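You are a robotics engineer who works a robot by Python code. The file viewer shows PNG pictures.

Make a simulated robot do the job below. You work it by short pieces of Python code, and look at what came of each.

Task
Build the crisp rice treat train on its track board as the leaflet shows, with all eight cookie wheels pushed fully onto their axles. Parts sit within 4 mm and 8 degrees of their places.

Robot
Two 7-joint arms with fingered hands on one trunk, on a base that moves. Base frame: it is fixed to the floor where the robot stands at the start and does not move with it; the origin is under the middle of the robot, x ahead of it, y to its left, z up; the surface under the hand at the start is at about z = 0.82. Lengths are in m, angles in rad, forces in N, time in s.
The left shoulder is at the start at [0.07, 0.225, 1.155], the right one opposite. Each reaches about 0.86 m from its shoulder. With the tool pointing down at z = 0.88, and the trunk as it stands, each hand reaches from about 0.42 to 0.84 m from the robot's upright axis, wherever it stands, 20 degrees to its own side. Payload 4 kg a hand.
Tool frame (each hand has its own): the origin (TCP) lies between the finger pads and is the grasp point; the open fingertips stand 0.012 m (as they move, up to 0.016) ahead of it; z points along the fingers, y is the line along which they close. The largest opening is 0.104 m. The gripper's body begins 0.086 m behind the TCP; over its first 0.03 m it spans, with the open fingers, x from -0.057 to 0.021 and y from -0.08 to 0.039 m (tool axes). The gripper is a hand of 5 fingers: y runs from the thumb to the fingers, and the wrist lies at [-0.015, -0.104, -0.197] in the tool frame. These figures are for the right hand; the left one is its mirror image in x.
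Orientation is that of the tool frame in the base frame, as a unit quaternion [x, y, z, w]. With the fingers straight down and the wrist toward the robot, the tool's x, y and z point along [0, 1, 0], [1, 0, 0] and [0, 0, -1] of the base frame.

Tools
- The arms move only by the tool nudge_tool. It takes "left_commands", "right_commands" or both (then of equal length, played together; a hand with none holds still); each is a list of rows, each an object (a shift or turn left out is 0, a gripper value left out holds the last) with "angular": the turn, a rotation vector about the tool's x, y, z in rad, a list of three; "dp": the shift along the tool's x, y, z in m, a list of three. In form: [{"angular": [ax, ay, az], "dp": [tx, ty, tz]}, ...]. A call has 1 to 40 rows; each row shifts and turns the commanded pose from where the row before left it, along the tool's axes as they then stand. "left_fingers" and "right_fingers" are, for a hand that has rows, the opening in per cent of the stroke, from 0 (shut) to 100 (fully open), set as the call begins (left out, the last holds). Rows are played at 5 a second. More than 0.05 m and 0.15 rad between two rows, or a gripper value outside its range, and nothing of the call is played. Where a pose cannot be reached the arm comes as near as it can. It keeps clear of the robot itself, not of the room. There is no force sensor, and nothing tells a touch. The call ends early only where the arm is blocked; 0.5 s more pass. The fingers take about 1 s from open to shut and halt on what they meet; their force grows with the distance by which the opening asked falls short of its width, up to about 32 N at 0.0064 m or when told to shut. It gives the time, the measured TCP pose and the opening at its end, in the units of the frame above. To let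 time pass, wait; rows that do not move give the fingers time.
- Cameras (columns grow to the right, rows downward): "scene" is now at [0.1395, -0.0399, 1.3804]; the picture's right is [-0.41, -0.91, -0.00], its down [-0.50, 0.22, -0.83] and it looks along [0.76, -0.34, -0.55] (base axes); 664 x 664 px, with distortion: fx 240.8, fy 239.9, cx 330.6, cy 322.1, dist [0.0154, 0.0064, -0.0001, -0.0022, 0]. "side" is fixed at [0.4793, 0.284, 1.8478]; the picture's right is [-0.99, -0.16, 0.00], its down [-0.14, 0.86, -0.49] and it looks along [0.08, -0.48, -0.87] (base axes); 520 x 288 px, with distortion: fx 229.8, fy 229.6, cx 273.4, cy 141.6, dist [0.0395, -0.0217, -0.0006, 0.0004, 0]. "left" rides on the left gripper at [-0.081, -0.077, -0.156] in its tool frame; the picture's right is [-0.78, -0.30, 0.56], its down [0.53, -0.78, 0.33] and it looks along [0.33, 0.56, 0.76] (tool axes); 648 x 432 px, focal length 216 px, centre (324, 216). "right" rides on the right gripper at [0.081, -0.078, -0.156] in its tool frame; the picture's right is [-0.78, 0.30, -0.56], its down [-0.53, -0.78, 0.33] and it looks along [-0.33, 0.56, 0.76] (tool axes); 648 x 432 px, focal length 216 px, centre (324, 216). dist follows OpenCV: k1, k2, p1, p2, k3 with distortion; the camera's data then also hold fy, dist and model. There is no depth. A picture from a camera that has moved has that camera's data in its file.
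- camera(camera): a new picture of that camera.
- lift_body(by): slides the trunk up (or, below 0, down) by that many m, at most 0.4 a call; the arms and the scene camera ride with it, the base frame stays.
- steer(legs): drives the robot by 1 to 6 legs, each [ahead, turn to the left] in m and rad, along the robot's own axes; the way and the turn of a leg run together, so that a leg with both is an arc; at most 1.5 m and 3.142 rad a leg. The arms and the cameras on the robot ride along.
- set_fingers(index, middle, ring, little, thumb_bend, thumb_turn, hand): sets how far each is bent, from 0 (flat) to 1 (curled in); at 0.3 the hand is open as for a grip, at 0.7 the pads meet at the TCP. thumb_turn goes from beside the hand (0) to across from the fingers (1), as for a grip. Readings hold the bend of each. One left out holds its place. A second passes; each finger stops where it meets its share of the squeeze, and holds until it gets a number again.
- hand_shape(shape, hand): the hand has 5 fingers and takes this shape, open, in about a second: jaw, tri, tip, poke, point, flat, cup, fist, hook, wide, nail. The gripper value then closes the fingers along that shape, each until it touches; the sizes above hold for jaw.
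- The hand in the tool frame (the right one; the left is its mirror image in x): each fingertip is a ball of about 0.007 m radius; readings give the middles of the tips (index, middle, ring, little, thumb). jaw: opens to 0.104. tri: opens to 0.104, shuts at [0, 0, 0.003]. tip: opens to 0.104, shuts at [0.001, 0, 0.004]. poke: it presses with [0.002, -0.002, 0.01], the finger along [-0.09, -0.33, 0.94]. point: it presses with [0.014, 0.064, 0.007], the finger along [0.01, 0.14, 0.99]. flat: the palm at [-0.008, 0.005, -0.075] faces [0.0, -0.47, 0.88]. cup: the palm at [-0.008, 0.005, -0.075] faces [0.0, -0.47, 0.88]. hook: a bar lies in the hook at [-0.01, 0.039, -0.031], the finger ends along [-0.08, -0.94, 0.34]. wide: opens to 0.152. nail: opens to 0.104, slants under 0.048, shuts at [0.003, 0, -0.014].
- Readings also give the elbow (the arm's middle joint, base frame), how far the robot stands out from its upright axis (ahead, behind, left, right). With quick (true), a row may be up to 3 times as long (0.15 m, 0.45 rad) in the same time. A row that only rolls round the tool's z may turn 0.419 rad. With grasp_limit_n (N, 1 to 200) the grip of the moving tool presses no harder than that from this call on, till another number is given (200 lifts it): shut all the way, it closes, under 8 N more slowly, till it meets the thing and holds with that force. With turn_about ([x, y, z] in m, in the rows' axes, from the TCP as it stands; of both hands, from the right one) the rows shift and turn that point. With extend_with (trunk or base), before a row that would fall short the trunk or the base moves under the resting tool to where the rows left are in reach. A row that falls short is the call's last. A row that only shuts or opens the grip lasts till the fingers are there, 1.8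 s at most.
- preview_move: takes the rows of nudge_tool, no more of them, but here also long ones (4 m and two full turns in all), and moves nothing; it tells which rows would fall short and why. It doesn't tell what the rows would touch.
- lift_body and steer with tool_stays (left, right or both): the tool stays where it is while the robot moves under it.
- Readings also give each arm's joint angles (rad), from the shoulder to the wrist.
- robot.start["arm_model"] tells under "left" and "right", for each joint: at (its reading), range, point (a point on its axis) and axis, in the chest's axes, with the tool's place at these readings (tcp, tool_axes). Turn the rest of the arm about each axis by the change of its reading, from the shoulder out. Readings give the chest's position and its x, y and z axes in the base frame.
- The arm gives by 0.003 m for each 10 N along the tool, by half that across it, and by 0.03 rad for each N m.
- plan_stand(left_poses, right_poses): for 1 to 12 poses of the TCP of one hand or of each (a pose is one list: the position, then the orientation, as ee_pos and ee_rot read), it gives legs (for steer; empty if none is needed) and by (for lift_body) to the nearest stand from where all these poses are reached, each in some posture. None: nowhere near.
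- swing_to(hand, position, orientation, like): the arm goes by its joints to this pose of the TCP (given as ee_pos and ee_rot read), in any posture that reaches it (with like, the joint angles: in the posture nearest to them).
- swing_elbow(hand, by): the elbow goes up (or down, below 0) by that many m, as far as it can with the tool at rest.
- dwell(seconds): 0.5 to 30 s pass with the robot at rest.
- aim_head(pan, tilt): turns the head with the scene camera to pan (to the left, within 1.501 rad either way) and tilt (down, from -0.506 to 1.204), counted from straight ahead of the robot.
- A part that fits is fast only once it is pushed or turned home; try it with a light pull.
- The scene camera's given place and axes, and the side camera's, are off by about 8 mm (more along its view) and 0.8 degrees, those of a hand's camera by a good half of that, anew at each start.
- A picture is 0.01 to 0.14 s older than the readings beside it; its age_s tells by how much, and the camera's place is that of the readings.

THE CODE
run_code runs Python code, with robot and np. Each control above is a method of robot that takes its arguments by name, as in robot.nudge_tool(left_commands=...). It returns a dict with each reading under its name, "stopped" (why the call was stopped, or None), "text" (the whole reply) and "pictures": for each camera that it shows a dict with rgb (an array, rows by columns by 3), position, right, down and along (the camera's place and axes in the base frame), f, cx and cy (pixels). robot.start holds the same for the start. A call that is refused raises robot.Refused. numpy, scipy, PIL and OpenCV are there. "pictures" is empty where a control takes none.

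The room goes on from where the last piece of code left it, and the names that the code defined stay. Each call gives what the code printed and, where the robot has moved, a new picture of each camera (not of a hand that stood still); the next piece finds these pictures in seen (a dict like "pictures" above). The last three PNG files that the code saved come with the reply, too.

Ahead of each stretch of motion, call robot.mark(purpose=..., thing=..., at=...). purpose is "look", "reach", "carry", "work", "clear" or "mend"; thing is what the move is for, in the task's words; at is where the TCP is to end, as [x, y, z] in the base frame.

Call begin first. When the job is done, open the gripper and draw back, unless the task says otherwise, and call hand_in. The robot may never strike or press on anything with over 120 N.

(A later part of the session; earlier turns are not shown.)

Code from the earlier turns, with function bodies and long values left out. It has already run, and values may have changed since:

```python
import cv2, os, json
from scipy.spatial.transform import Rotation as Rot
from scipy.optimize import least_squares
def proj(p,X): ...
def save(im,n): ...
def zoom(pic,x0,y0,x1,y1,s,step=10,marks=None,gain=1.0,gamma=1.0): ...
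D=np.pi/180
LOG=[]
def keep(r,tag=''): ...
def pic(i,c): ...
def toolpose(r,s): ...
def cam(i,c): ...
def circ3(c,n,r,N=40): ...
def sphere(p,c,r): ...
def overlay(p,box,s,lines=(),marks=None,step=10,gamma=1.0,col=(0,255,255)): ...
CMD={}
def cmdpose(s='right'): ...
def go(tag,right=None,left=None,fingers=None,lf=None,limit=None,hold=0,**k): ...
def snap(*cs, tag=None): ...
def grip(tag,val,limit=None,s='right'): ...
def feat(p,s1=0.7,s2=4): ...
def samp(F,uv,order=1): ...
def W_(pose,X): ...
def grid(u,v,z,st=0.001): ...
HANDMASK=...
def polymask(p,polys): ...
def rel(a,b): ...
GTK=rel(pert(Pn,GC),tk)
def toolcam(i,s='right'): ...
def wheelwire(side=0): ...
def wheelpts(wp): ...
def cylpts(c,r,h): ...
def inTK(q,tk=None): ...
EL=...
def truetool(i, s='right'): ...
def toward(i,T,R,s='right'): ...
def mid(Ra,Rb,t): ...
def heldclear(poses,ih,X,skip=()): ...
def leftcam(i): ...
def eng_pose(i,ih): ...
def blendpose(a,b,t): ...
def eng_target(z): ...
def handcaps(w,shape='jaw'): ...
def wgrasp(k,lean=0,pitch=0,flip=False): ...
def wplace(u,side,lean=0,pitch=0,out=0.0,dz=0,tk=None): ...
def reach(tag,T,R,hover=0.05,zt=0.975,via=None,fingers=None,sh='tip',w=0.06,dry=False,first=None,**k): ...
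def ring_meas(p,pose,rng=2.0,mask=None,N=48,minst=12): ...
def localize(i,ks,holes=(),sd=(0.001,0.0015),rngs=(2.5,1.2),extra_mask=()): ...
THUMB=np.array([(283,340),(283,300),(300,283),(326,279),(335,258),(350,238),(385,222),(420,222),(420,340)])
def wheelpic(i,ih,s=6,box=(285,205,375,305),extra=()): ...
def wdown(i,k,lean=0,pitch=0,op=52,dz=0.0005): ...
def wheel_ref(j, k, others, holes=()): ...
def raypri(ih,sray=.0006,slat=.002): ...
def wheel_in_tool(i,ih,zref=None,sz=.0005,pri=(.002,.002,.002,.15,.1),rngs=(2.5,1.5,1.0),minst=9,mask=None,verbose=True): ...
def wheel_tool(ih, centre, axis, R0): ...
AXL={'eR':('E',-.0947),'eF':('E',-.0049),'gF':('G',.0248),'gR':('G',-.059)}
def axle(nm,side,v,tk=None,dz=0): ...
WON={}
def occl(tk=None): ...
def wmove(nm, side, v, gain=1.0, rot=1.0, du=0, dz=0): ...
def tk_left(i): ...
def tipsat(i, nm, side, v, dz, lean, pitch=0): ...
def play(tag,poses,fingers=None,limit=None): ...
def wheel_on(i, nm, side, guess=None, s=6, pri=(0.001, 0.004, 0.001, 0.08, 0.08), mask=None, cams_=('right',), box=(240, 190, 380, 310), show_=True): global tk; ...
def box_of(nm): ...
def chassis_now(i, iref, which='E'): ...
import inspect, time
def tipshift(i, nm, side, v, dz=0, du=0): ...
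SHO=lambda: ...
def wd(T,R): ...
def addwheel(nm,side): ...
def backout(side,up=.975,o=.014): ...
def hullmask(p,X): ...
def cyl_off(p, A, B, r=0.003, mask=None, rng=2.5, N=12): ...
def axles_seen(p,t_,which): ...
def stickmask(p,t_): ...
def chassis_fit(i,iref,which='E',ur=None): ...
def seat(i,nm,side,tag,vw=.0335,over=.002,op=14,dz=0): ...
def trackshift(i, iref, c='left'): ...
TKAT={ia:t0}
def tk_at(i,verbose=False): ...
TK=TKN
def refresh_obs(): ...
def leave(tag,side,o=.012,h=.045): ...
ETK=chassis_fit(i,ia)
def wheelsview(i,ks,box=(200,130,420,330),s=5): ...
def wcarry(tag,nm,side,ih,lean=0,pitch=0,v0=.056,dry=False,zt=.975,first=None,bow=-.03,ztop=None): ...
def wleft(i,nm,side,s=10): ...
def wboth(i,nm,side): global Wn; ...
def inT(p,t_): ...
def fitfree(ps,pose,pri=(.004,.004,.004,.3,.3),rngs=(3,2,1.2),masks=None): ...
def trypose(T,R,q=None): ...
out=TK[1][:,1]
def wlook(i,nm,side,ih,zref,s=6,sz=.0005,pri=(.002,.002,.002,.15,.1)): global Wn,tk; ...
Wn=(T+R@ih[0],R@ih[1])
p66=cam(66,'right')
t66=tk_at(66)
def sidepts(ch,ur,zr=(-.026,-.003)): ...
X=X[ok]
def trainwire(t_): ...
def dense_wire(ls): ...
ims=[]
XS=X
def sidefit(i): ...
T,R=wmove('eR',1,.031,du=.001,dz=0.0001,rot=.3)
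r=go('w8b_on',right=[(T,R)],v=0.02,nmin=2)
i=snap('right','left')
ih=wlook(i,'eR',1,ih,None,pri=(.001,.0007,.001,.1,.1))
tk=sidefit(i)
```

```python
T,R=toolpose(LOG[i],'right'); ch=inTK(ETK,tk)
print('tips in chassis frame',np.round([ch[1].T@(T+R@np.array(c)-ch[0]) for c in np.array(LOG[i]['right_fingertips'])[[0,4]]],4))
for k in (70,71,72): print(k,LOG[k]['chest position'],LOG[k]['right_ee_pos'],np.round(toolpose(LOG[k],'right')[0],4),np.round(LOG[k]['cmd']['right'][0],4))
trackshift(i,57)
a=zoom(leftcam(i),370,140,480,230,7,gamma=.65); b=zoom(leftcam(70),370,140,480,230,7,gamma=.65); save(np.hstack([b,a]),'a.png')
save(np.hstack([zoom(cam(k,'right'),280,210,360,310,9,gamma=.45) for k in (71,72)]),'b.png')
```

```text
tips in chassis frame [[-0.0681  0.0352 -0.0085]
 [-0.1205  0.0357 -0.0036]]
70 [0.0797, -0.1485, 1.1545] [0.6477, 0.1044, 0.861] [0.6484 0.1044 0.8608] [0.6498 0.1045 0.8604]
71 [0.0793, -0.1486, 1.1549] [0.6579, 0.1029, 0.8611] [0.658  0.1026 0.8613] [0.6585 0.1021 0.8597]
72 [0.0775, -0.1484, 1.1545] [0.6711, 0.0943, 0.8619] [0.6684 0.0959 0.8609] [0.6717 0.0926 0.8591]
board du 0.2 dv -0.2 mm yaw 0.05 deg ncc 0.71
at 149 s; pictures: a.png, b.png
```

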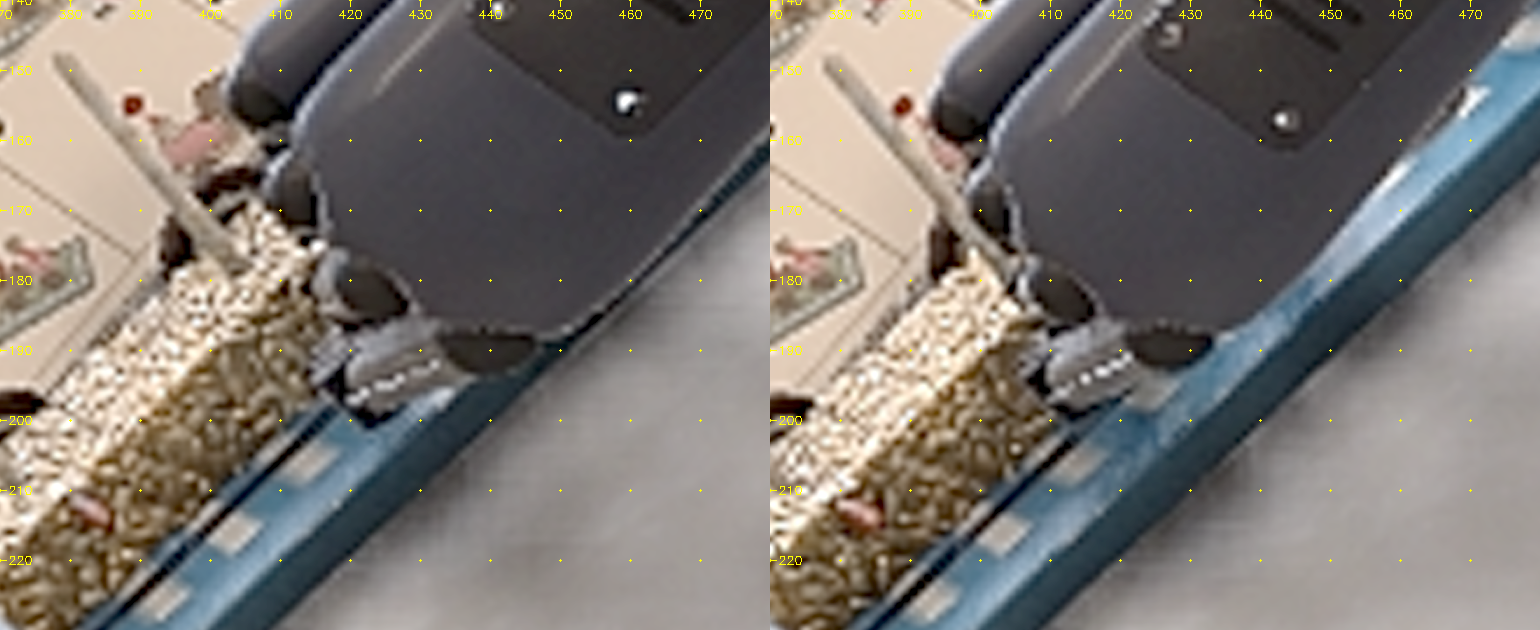

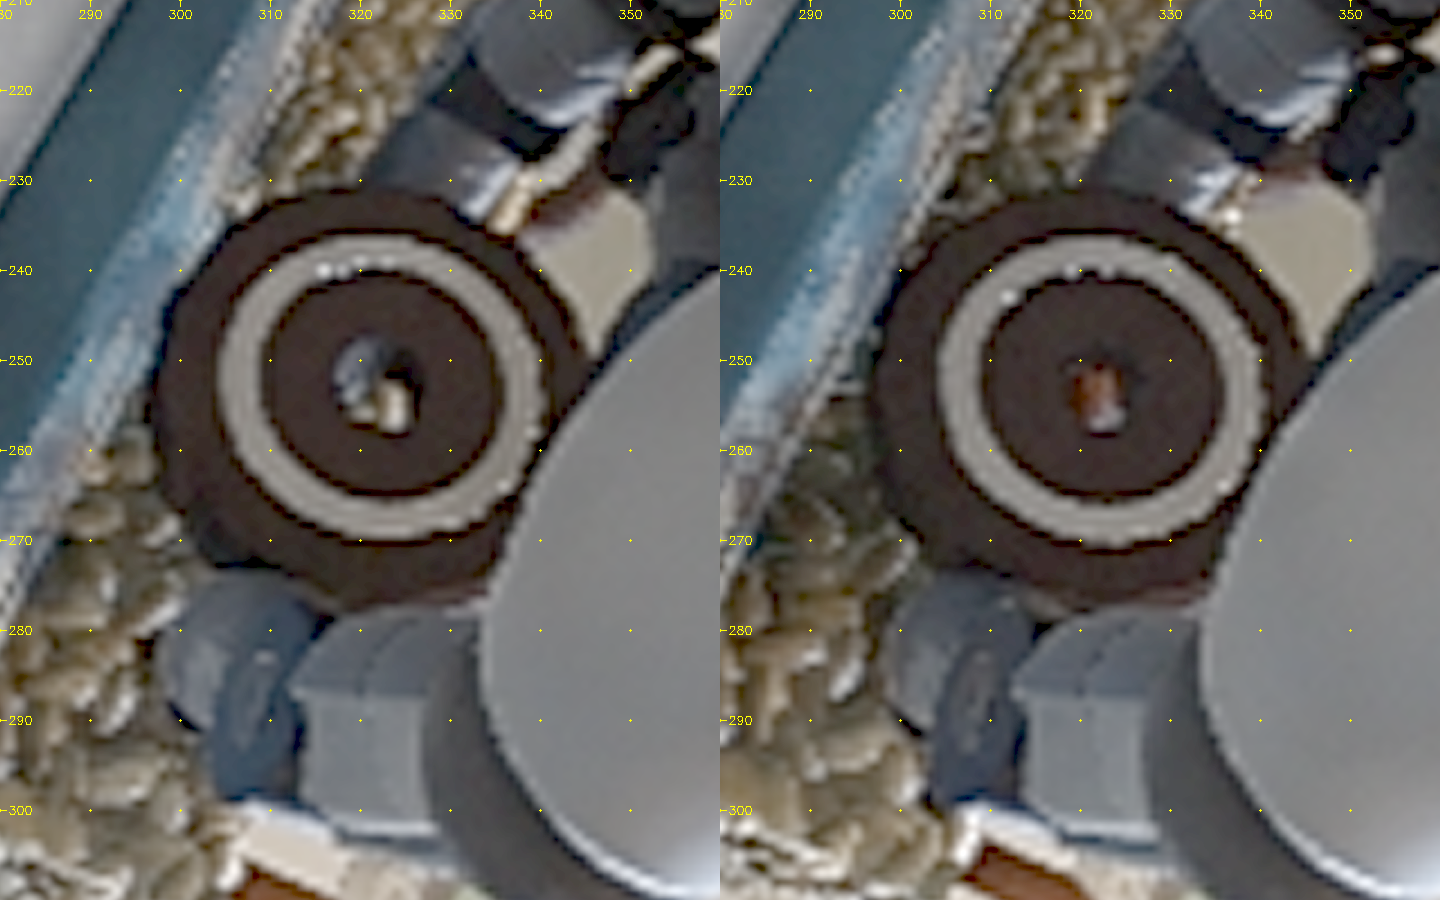

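```python
ims=[]
for k in (61,67,68):
    t_=tk_at(k); pp=cam(k,'right'); ch=inTK(ETK,t_); u,v=proj(pp,W_(ch,[-.128,0,0])[0])[0].round()
    wire=[W_(ch,l) for l in EL[:6]]+[W_(ch,circ3([-.130,0,z],[0,0,1],.003)) for z in (0,.012)]
    ims.append(overlay(pp,(u-45,v-45,u+45,v+45),6,wire,gamma=.7))
save(np.hstack(ims),'a.png')
def chassis_left(i,iref,which='E',ur=(-.14,.025),ch=None):
    ch=ch or (ETK if which=='E' else GTK); pr,pn=leftcam(iref),leftcam(i)
    g=np.array(np.meshgrid(np.arange(*ur,.0015),np.arange(-.026,-.003,.0015))).reshape(2,-1).T
    X=np.vstack([grid(ur,(-.02,.02),0,st=.002),np.c_[g[:,0],np.full(len(g),.025),g[:,1]]])
    P_=lambda d:inTK((ch[0]+[d[0],d[1],0],Rot.from_euler('z',d[2]).as_matrix()@ch[1])); d=np.zeros(3)
    for s1 in (1.2,.6):
        a=samp(feat(pr,s1),proj(pr,W_(inTK(ch),X))); F=feat(pn,s1)
        f=lambda d:np.r_[(lambda e:e/np.sqrt(1+(e/.5)**2))(samp(F,proj(pn,W_(P_(d),X)))-a),d/[.002,.002,.03]]
        d=least_squares(f,d,x_scale=[.001,.001,.01],jac=lambda d:np.stack([(f(d+h)-f(d-h))/(2*h.sum()) for h in np.diag([1e-4]*2+[1e-3])],1)).x
    print(i,'chassis du %.1f dv %.1f yaw %.2f ncc %.2f'%(d[0]*1e3,d[1]*1e3,d[2]/D,np.corrcoef(a,samp(F,proj(pn,W_(P_(d),X))))[0,1])); return rel(P_(d),TK)
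for k in (61,62,63,64,66,67,68,70,72): chassis_left(k,57,ur=(-.065,.025))
```

```text
61 chassis du 0.1 dv 0.1 yaw -0.32 ncc 0.83
62 chassis du 0.2 dv -0.3 yaw -0.12 ncc 0.84
63 chassis du 0.3 dv -0.9 yaw 0.92 ncc 0.73
64 chassis du 0.4 dv -2.7 yaw -0.29 ncc 0.71
66 chassis du 0.4 dv -2.2 yaw -0.30 ncc 0.76
67 chassis du 0.4 dv -2.6 yaw -0.26 ncc 0.77
68 chassis du 0.3 dv -2.6 yaw -0.48 ncc 0.77
70 chassis du 0.1 dv -2.4 yaw 0.18 ncc 0.79
72 chassis du 0.8 dv -2.1 yaw 0.03 ncc 0.77
at 149 s; pictures: a.png
```

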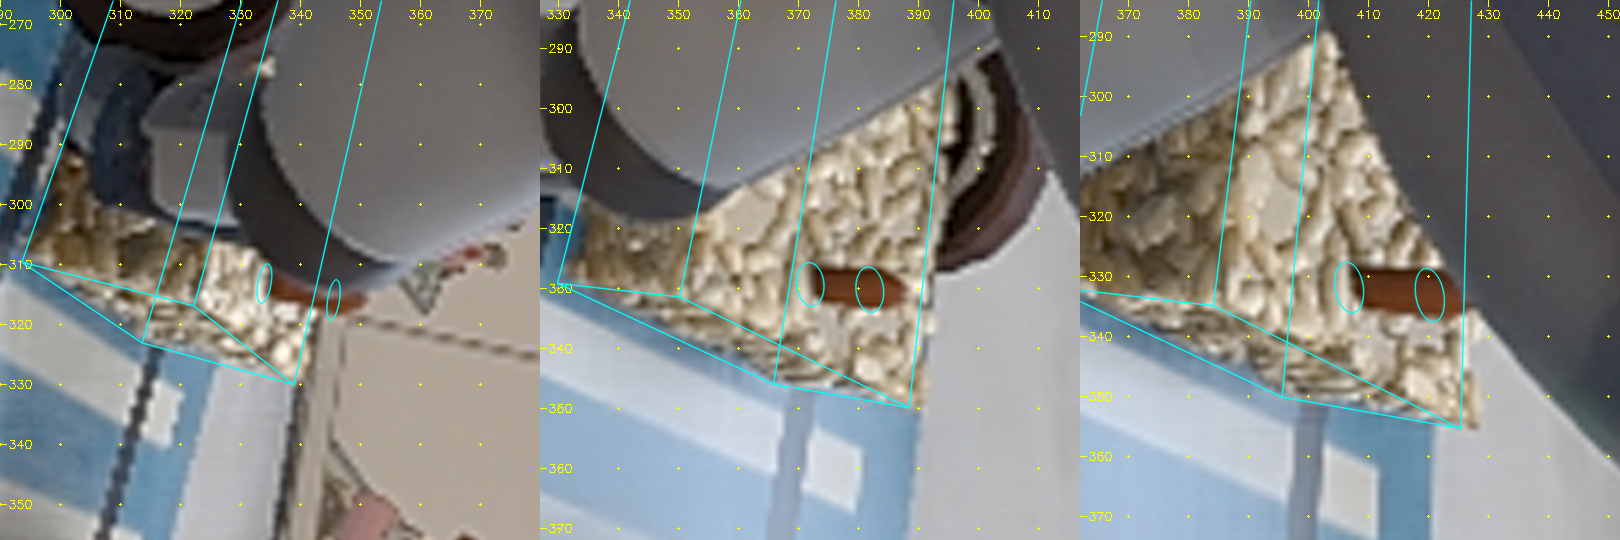

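```python
ETK57=ETK
ETK=(ETK57[0]+[.0006,-.0023,0],Rot.from_euler('z',.2*D).as_matrix()); addwheel('eR',-1); addwheel('eF',-1)
c,Rc=cmdpose()
r=go('w8b_ease',right=[(c+out*.001+[0,0,-.0012]-TK[1][:,0]*.0005,Rc)],v=0.01,nmin=1)
i=snap('right','left'); ih=wlook(i,'eR',1,ih,None,pri=(.001,.0007,.001,.1,.1)); tk=sidefit(i); print(r['chest position'])
```

```text
w8b_ease right t 149.8 fk [0.6691 0.0949 0.8606] fk-cmd [-2.   2.2  2.6] ee-cmd [-2.2  3.4  2.4] rot fk [ 5.  -0.2  5.9] ee [ 3.1 -0.7  8.8] w 0.0372 
   q [1.285, 0.021, -1.787, 1.325, 0.187, -1.559, 0.511] elbow [0.5185, -0.1888, 1.0565] chest z 1.1545
wheel in tool mm [-0.4 -0.8  1.8] axle dir [ 0.434  0.002 -0.901] n 53 mad 0.07 sd [ 0.3  0.6  0.1 20.  15.3]
track 73 right n 96 mad 0.19 d mm/mrad [-0.4 -0.2  0.4  2.9  1.8 -5.2] bias [ 0.11  0.08 -0.21] sd [0.1 0.6 0.1 1.8 0.7 2.2]
wheel vs axle mm: along track 0.3  v 37.8  height 0.8  tilt deg yaw -0.3 roll -0.2
side fit [-0.  -0.4  0.6] ncc 0.79 along 0.2 v 37.6 h 0.6
[0.078, -0.1484, 1.1545]
at 150 s; pictures: scene, side, a.png
```

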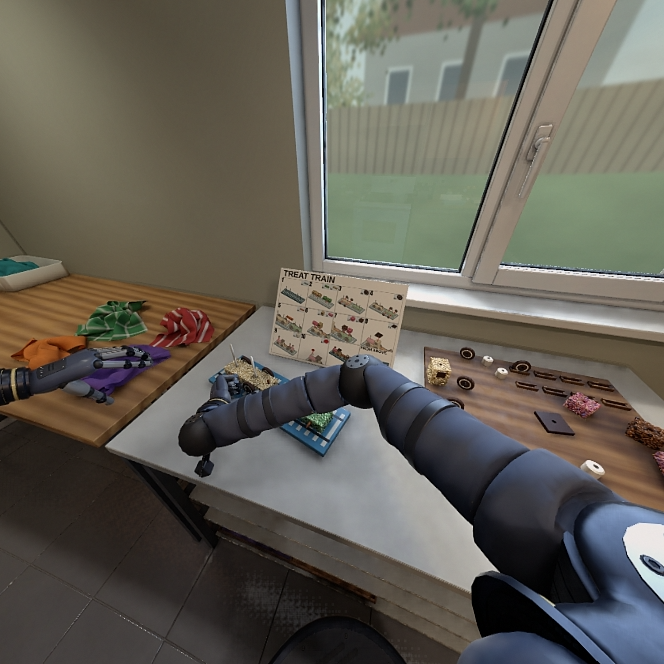

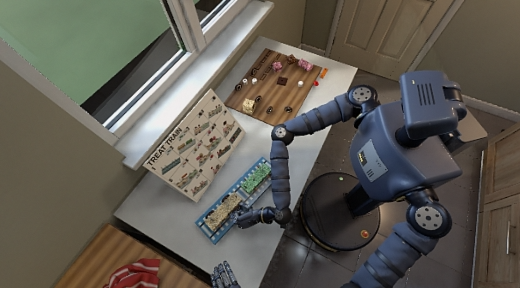

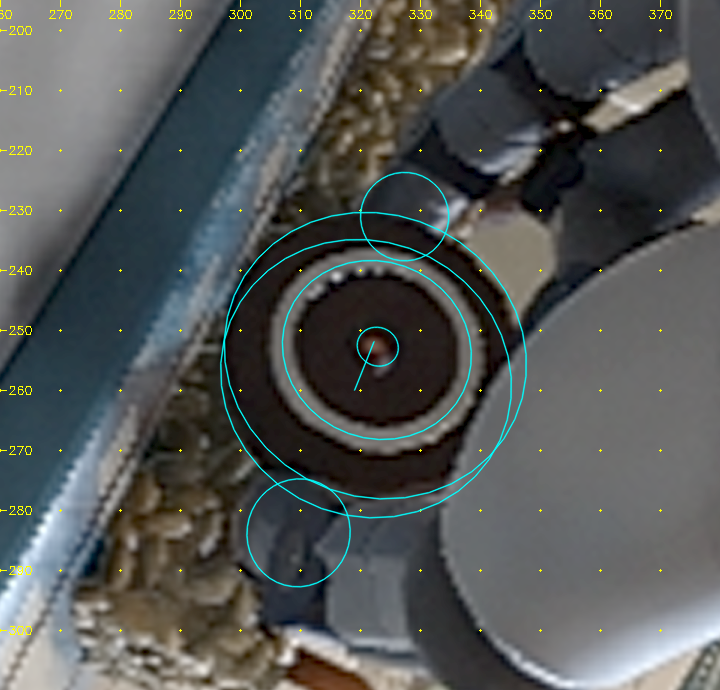

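```python
def tipspic(p_rgb,k,s=6,box=(270,200,365,320)):
    p=dict(toolcam(k)); p['rgb']=p_rgb; tp=np.array(LOG[k]['right_fingertips']); return overlay(p,box,s,[sphere(p,c,.007) for c in tp[[0,4]]],gamma=.55)
r=grip('w8b_open',64)
i=snap('right'); a=pic(i,'right')['rgb']; time.sleep(.8); i=snap('right','left'); b=pic(i,'right')['rgb']
save(np.hstack([tipspic(a,i),tipspic(b,i)]),'a.png')
```

```text
w8b_open right t 151.4 fk [0.6704 0.0937 0.8607] fk-cmd [-1.3  0.9  2.7] ee-cmd [-2.1  2.3  3. ] rot fk [ 2.6 -0.1  4.3] ee [1.3 1.4 5.1] w 0.0736 
   q [1.285, 0.023, -1.789, 1.325, 0.188, -1.559, 0.511] elbow [0.5172, -0.1873, 1.0577] chest z 1.1554
   tips [[0.0004, 0.0466, 0.0035], [-0.0082, -0.0041, -0.0465], [-0.0252, -0.007, -0.0565], [-0.0353, -0.0084, -0.0624], [0.0001, -0.0429, 0.0036]] [0.39, 0.93, 0.96, 0.97, 0.42, 1.0]
at 152 s; pictures: scene, right, side, a.png
```

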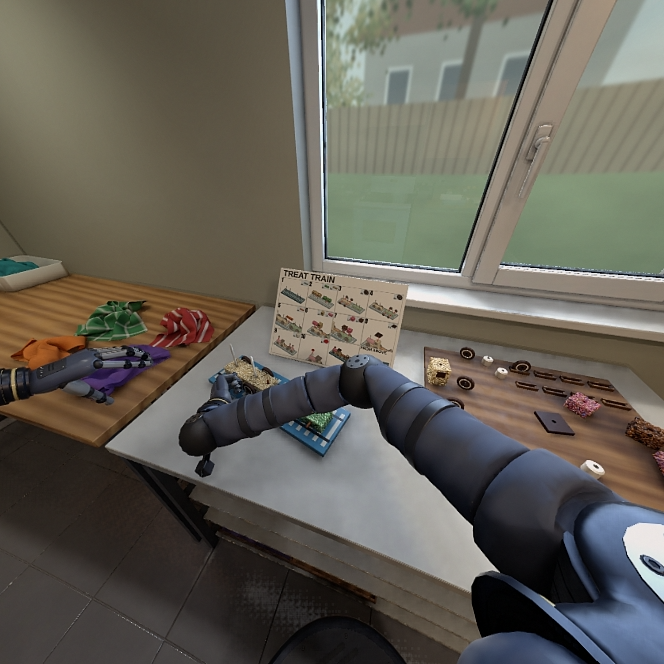

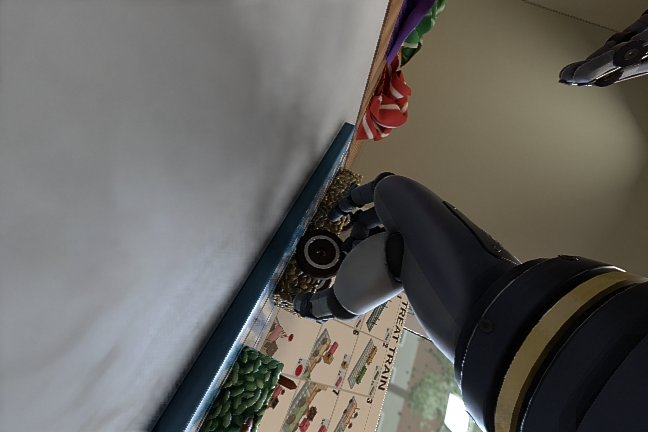

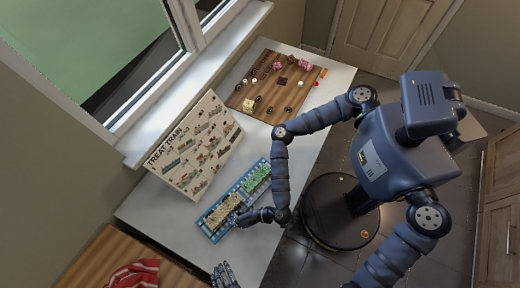

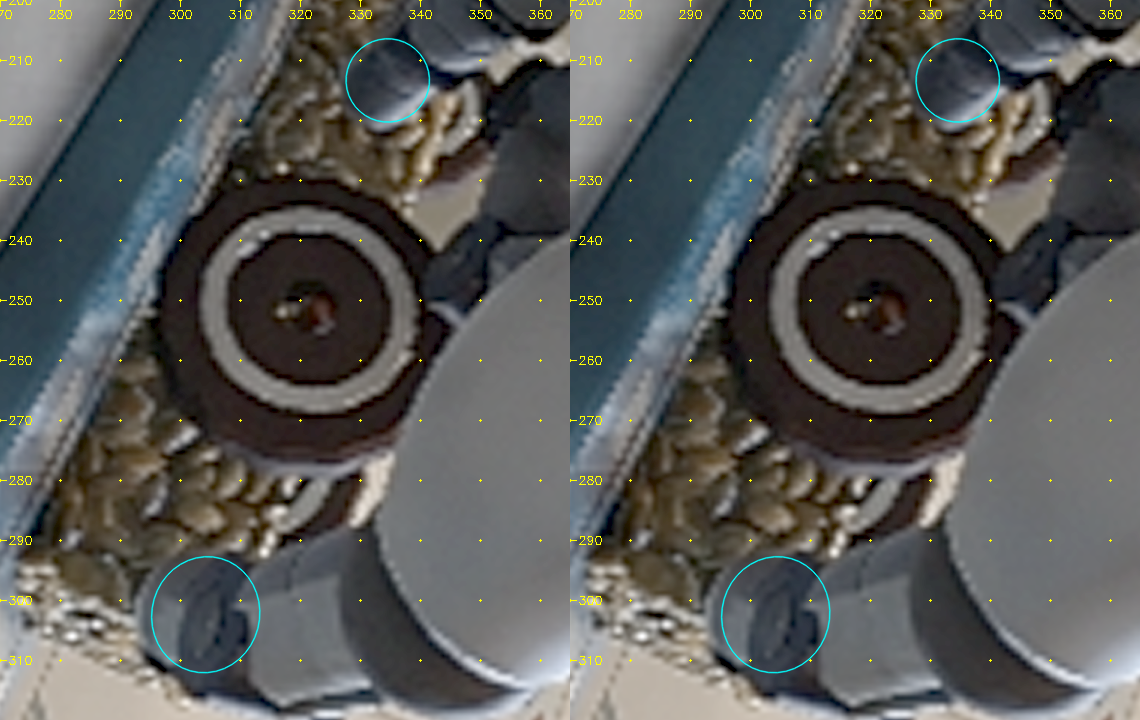

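```python
tk=sidefit(i)
q=wheel_on(i,'eR',1,guess=.038,show_=False); WON.pop(('eR',1)); tk=TKAT[i]
d1=tipshift(i,'eR',1,.0555,dz=-.0005); d2=tipshift(i,'eR',1,.040,dz=-.0005); print(TK[1].T@d1*1e3,TK[1].T@d2*1e3)
c,Rc=cmdpose(); robot.mark(purpose='work',thing='cookie wheel (press home)',at=(c+d2).tolist())
r=go('w8b_out',right=[(c+d1,Rc)],v=0.035,nmin=2)
i=snap('right'); save(tipspic(pic(i,'right')['rgb'],i),'a.png')
```

```text
side fit [-0.  -0.3  1.2] ncc 0.79 along 0.2 v 37.6 h -0.0
ON eR 1 du -0.1 v 39.1 dz -1.3 roll -0.0 yaw 0.8 n [57] sd [ 0.5  0.9  0.1 18.3 18.8] track d [ 0.4 -0.9  1. ]
[-0.6842 21.4026  0.7979] [-0.6301  5.9027  0.7979]
w8b_out right t 153.1 fk [0.6522 0.105  0.8612] fk-cmd [-1.3  1.   2.5] ee-cmd [-1.1  0.2  2. ] rot fk [ 2.  -0.2  4.2] ee [ 2.9 -0.3  1.2] w 0.0695 
   q [1.274, -0.019, -1.784, 1.319, 0.185, -1.597, 0.513] elbow [0.5107, -0.1802, 1.0545] chest z 1.1554
at 154 s; pictures: scene, right, side, a.png
```

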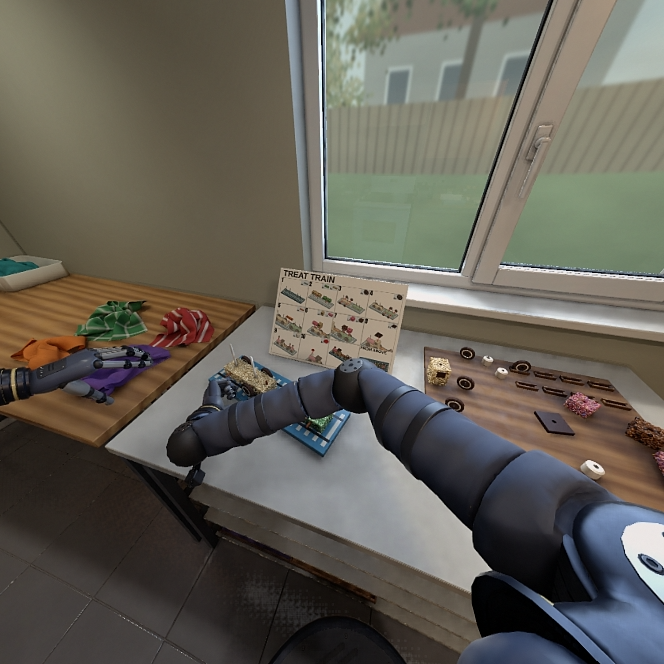

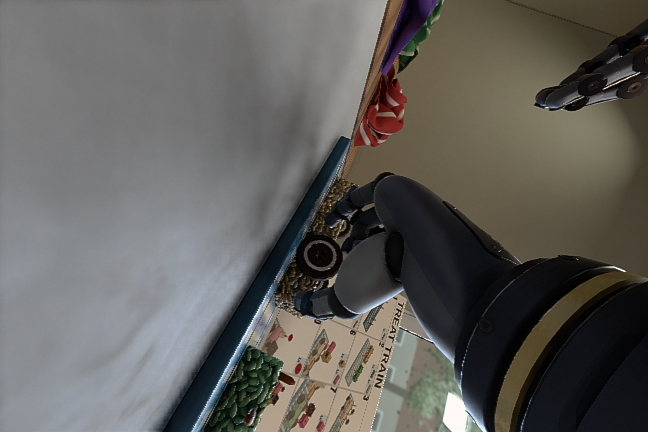

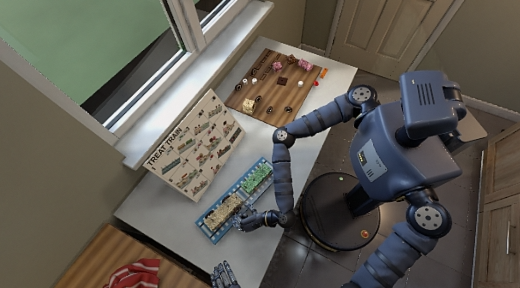

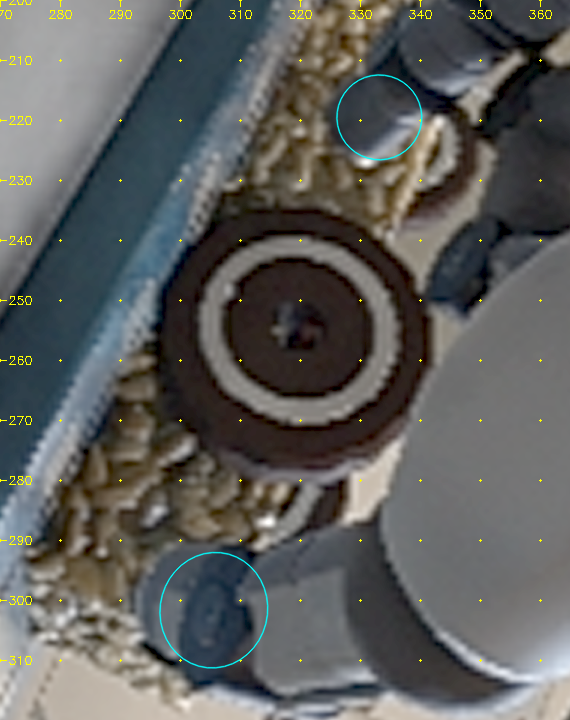

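```python
tk=sidefit(i)
for k in (i-1,i):
    t_=TKAT[k]; pT=inT(cam(k,'right'),inTK(ETK,t_)); print(k,LOG[k]['tag']); q=fitfree([pT],(np.array([AXL['eR'][1],.039,-.0065]),np.eye(3)),pri=(.001,.008,.002,.2,.2),masks=[polymask(pT,[THUMB])])
T,R=toolpose(LOG[i],'right'); ch=inTK(ETK,tk); print('tips',np.round([ch[1].T@(T+R@np.array(c)-ch[0]) for c in np.array(LOG[i]['right_fingertips'])[[0,4]]],4))
i=snap('right','left','scene'); save(np.hstack([zoom(cam(k,'right'),290,225,350,285,12,gamma=.45) for k in (i-1,i)]),'a.png')
```

```text
side fit [ 0.2 -0.4  1.2] ncc 0.78 along -0.0 v 37.7 h -0.0
74 w8b_open
centre [-94.8  37.9  -6.7] axis [-0.004  1.     0.003] n [57] mad [0.06] sd [ 0.5  1.   0.1 18.7 19.7]
75 w8b_out
centre [-92.8  45.2  -6.8] axis [0.067 0.998 0.008] n [59] mad [0.06] sd [ 0.5  1.1  0.1 17.4 17.9]
tips [[-0.0555  0.0558 -0.0088]
 [-0.1364  0.0558 -0.0015]]
at 154 s; pictures: a.png
```

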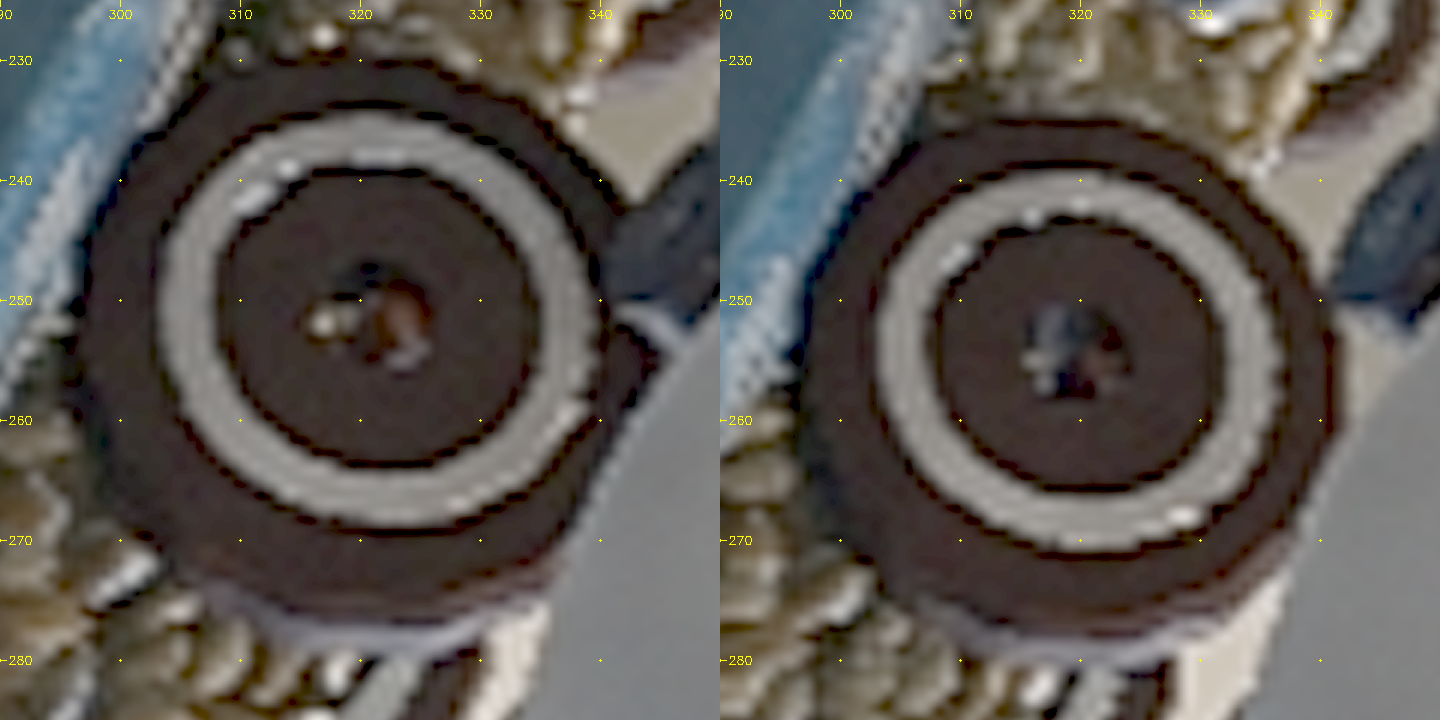

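```python
d1=tipshift(i,'eR',1,.063,dz=-.0013,du=.0015); print(TK[1].T@d1*1e3)
c,Rc=cmdpose()
r=go('w8b_out2',right=[(c+d1,Rc)],v=0.025,nmin=2,limit=200)
i=snap('right'); tk=sidefit(i); pT=inT(cam(i,'right'),inTK(ETK,tk)); q=fitfree([pT],(np.array([-.0928,.045,-.0068]),np.eye(3)),pri=(.002,.008,.002,.2,.2),masks=[polymask(pT,[THUMB])])
T,R=toolpose(LOG[i],'right'); ch=inTK(ETK,tk); print('tips',np.round([ch[1].T@(T+R@np.array(c)-ch[0]) for c in np.array(LOG[i]['right_fingertips'])[[0,4]]],4))
save(tipspic(pic(i,'right')['rgb'],i),'a.png')
```

```text
[ 1.4368  7.4053 -0.509 ]
w8b_out2 right t 154.8 fk [0.6458 0.1111 0.8604] fk-cmd [-1.4  1.8  2.1] ee-cmd [0.6 0.2 1.9] rot fk [3.1 0.3 3.2] ee [ 2.9 -0.3  1.3] w 0.0695 
   q [1.227, -0.035, -1.733, 1.297, 0.129, -1.606, 0.476] elbow [0.5036, -0.1763, 1.0447] chest z 1.1577
side fit [-0.2 -0.4  1. ] ncc 0.77 along 0.4 v 37.6 h 0.2
centre [-91.8  44.2  -6.7] axis [ 0.037  0.999 -0.012] n [59] mad [0.08] sd [ 0.6  1.3  0.1 22.  22.7]
tips [[-0.0534  0.0644 -0.0094]
 [-0.1344  0.0645 -0.0021]]
at 155 s; pictures: scene, right, side, a.png
```

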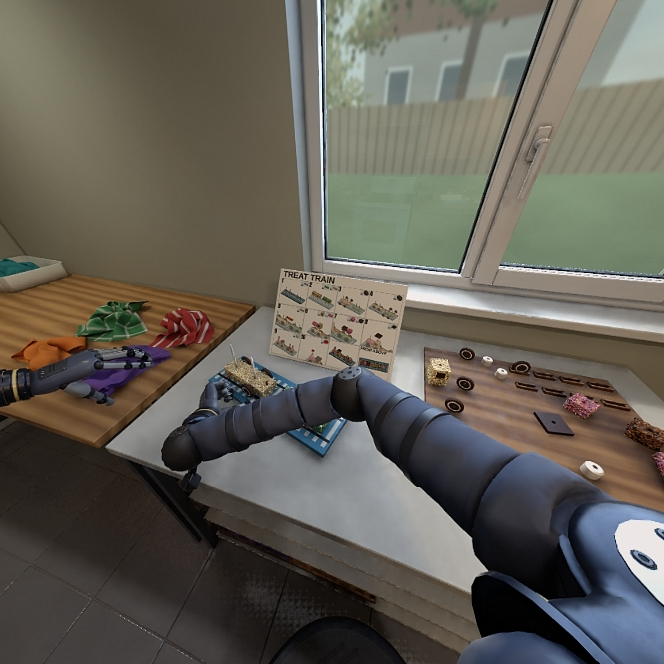

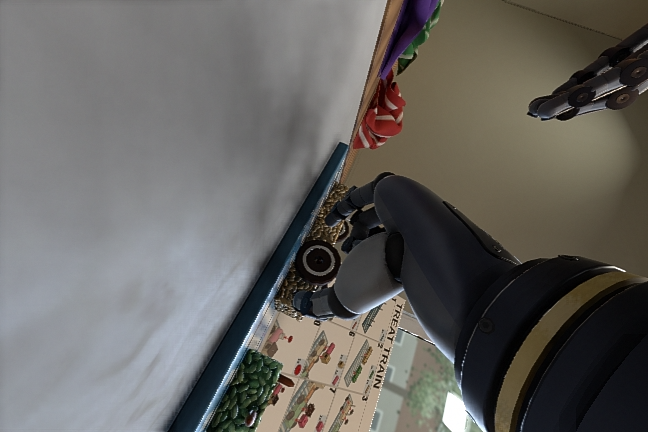

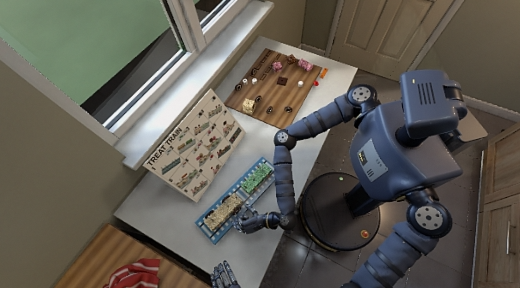

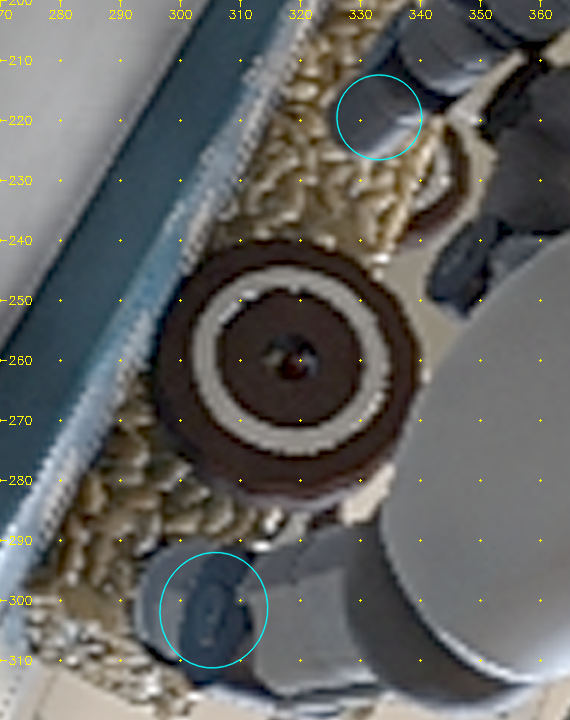

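```python
r=grip('w8b_tips',14)
i=snap('right'); tk=sidefit(i); pT=inT(cam(i,'right'),inTK(ETK,tk))
T,R=toolpose(LOG[i],'right'); ch=inTK(ETK,tk); tp=np.array([ch[1].T@(T+R@np.array(c)-ch[0]) for c in np.array(LOG[i]['right_fingertips'])[[0,4]]]); print('tips',np.round(tp,4))
a=tipspic(pic(i,'right')['rgb'],i); b=overlay(pT,(270,200,365,320),6,[W_(q,l) for l in wheelwire(1)],gamma=.55); save(np.hstack([a,b]),'a.png')
```

```text
w8b_tips right t 156.3 fk [0.6465 0.1105 0.8601] fk-cmd [-0.5  1.3  1.9] ee-cmd [1.  0.  1.9] rot fk [3.2 0.5 3.1] ee [ 2.9 -0.3  1.3] w 0.0139 
   q [1.227, -0.033, -1.733, 1.297, 0.129, -1.604, 0.476] elbow [0.5045, -0.1732, 1.0423] chest z 1.1577
   tips [[0.0027, 0.0033, 0.0], [-0.0089, -0.0035, -0.0499], [-0.0252, -0.0067, -0.0577], [-0.0362, -0.0082, -0.0643], [0.0004, -0.0058, 0.0]] [0.72, 0.95, 0.97, 0.98, 0.65, 1.0]
side fit [-0.3 -0.3  0.8] ncc 0.78 along 0.4 v 37.5 h 0.5
tips [[-0.0894  0.068  -0.0076]
 [-0.0983  0.067  -0.0047]]
at 156 s; pictures: scene, right, side, a.png
```

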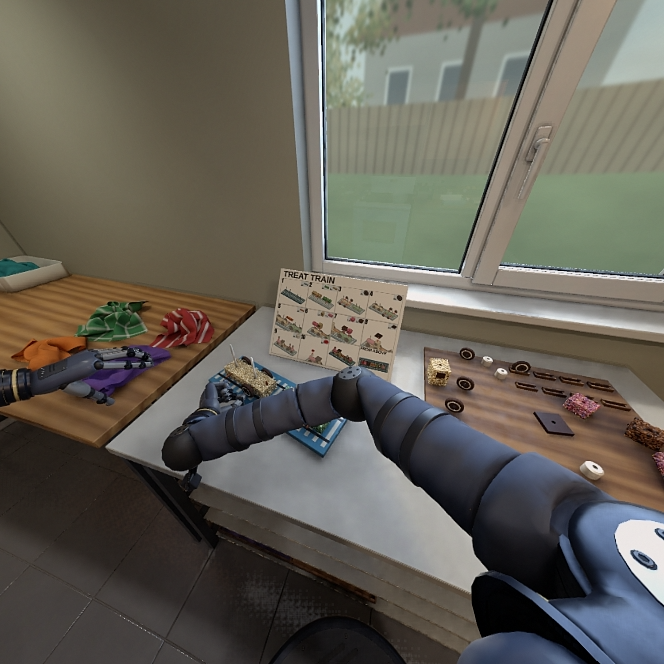

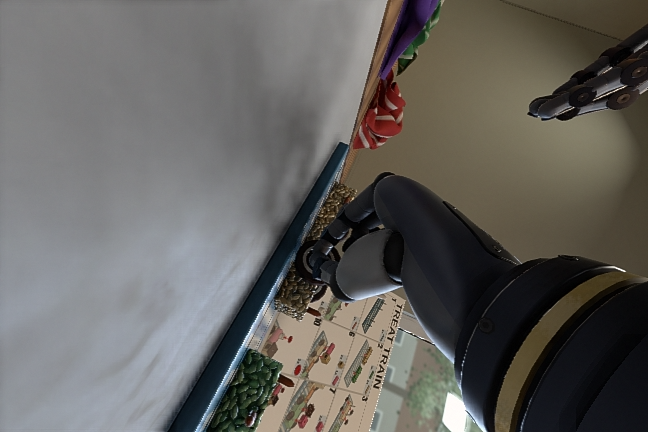

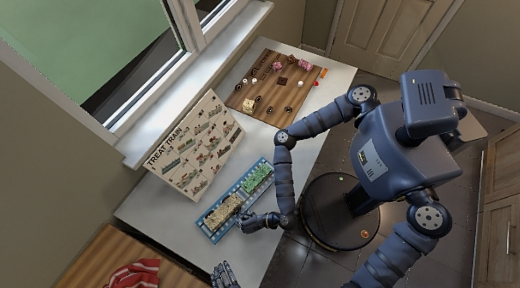

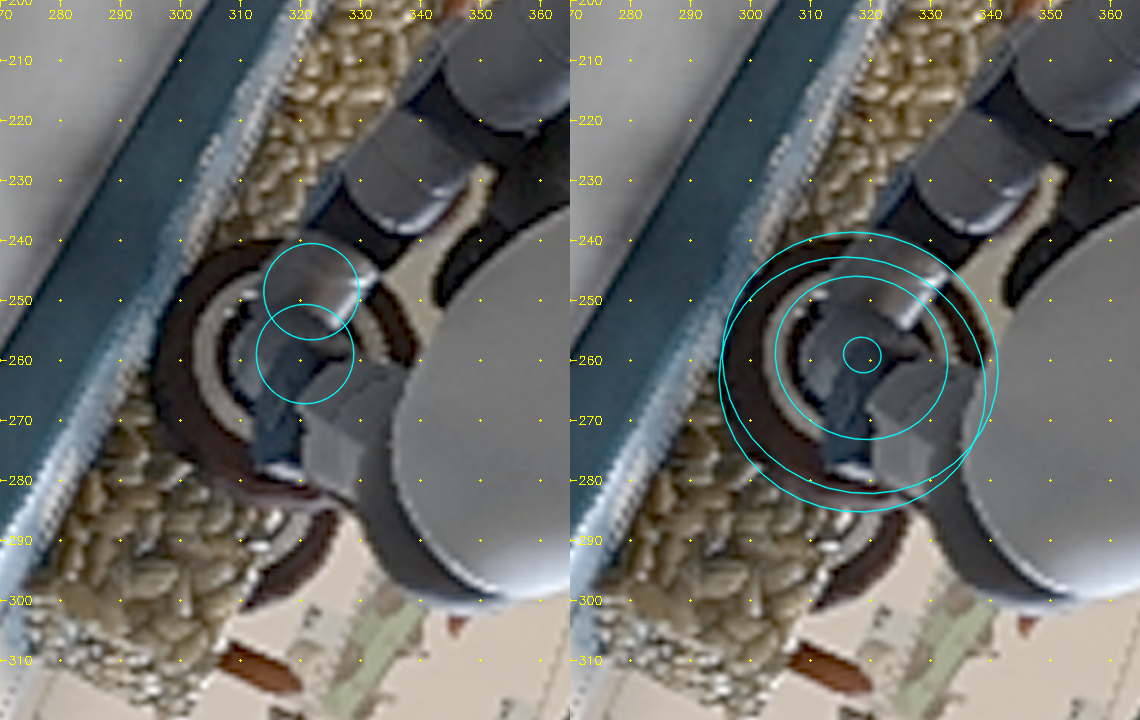

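```python
def settle(tag,n=5,fingers=None,limit=None):
    a={'right_commands':[{'dp':[0,0,0]}]*n}
    if fingers is not None: a['right_fingers']=fingers
    if limit: a['grasp_limit_n']=limit
    r=keep(robot.nudge_tool(**a),tag); r['seen']={}; r['cmd']={s_:cmdpose(s_) for s_ in CMD}; print(tag,'t',r['clock'],'w',r['right_width'],'tips',np.array(r['right_fingertips'])[[0,4]].tolist(),r['right_bend']); return r
r=settle('w8b_wait',4)
i=snap('right'); save(tipspic(pic(i,'right')['rgb'],i),'a.png')
```

```text
w8b_wait t 157.2 w 0.0156 tips [[0.0015, 0.014, 0.0038], [-0.0004, -0.0155, 0.0033]] [0.64, 0.93, 0.95, 0.96, 0.64, 1.0]
at 158 s; pictures: scene, side, a.png
```

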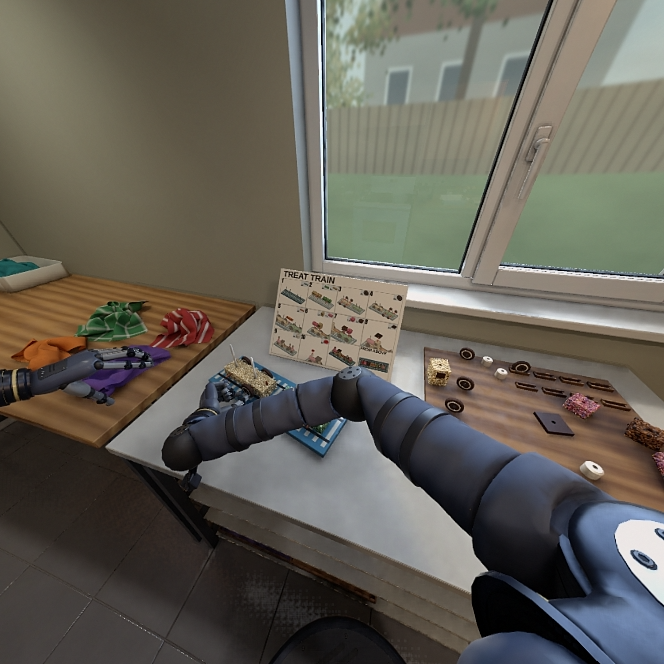

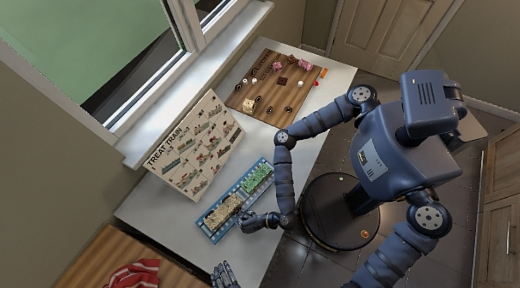

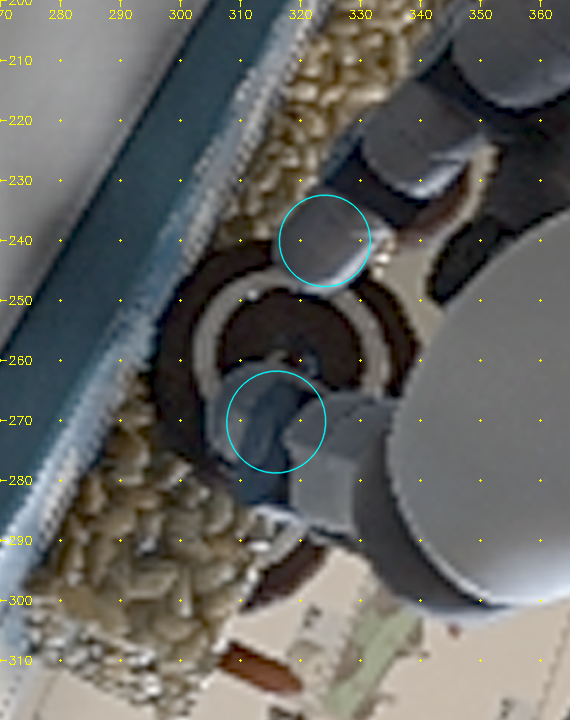

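```python
tk=sidefit(i); c,Rc=cmdpose()
da=tipshift(i,'eR',1,.058,dz=-.0013,du=.002); db=tipshift(i,'eR',1,.053,dz=-.0002,du=.0007); dc=tipshift(i,'eR',1,.048,dz=-.0002,du=.0003)
r=go('w8b_push',right=[(c+da,Rc),(c+db,Rc),(c+dc,Rc)],v=0.015,blend=.001,ease=1)
i=snap('right','left'); tk=sidefit(i); pT=inT(cam(i,'right'),inTK(ETK,tk))
T,R=toolpose(LOG[i],'right'); ch=inTK(ETK,tk); tp=np.array([ch[1].T@(T+R@np.array(c)-ch[0]) for c in np.array(LOG[i]['right_fingertips'])[[0,4]]]); print('tips',np.round(tp,4),r['chest position'])
q=(np.array([AXL['eR'][1],tp[:,1].mean()-.0125,-.006]),np.eye(3))
a=tipspic(pic(i,'right')['rgb'],i); b=overlay(pT,(270,200,365,320),6,[W_(q,l) for l in wheelwire(1)],gamma=.55); save(np.hstack([a,b]),'a.png'); trackshift(i,57);
```

```text
side fit [-0.2 -0.3  0.8] ncc 0.78 along 0.4 v 37.5 h 0.4
w8b_push right t 162.6 fk [0.6566 0.1008 0.8612] fk-cmd [-2.4  1.2  1.8] ee-cmd [1.1 0.2 1.9] rot fk [0.7 0.1 4.3] ee [4.9 0.3 2.6] w 0.0156 
   q [1.232, 0.003, -1.73, 1.321, 0.127, -1.592, 0.469] elbow [0.5096, -0.1869, 1.0458] chest z 1.1577
side fit [-0.5 -0.1  0.9] ncc 0.78 along 0.7 v 37.4 h 0.4
tips [[-0.0813  0.0502 -0.0081]
 [-0.1105  0.0498 -0.0036]] [0.0777, -0.1481, 1.1577]
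board du 0.0 dv 0.1 mm yaw -0.01 deg ncc 0.50
at 163 s; pictures: scene, right, side, a.png
```

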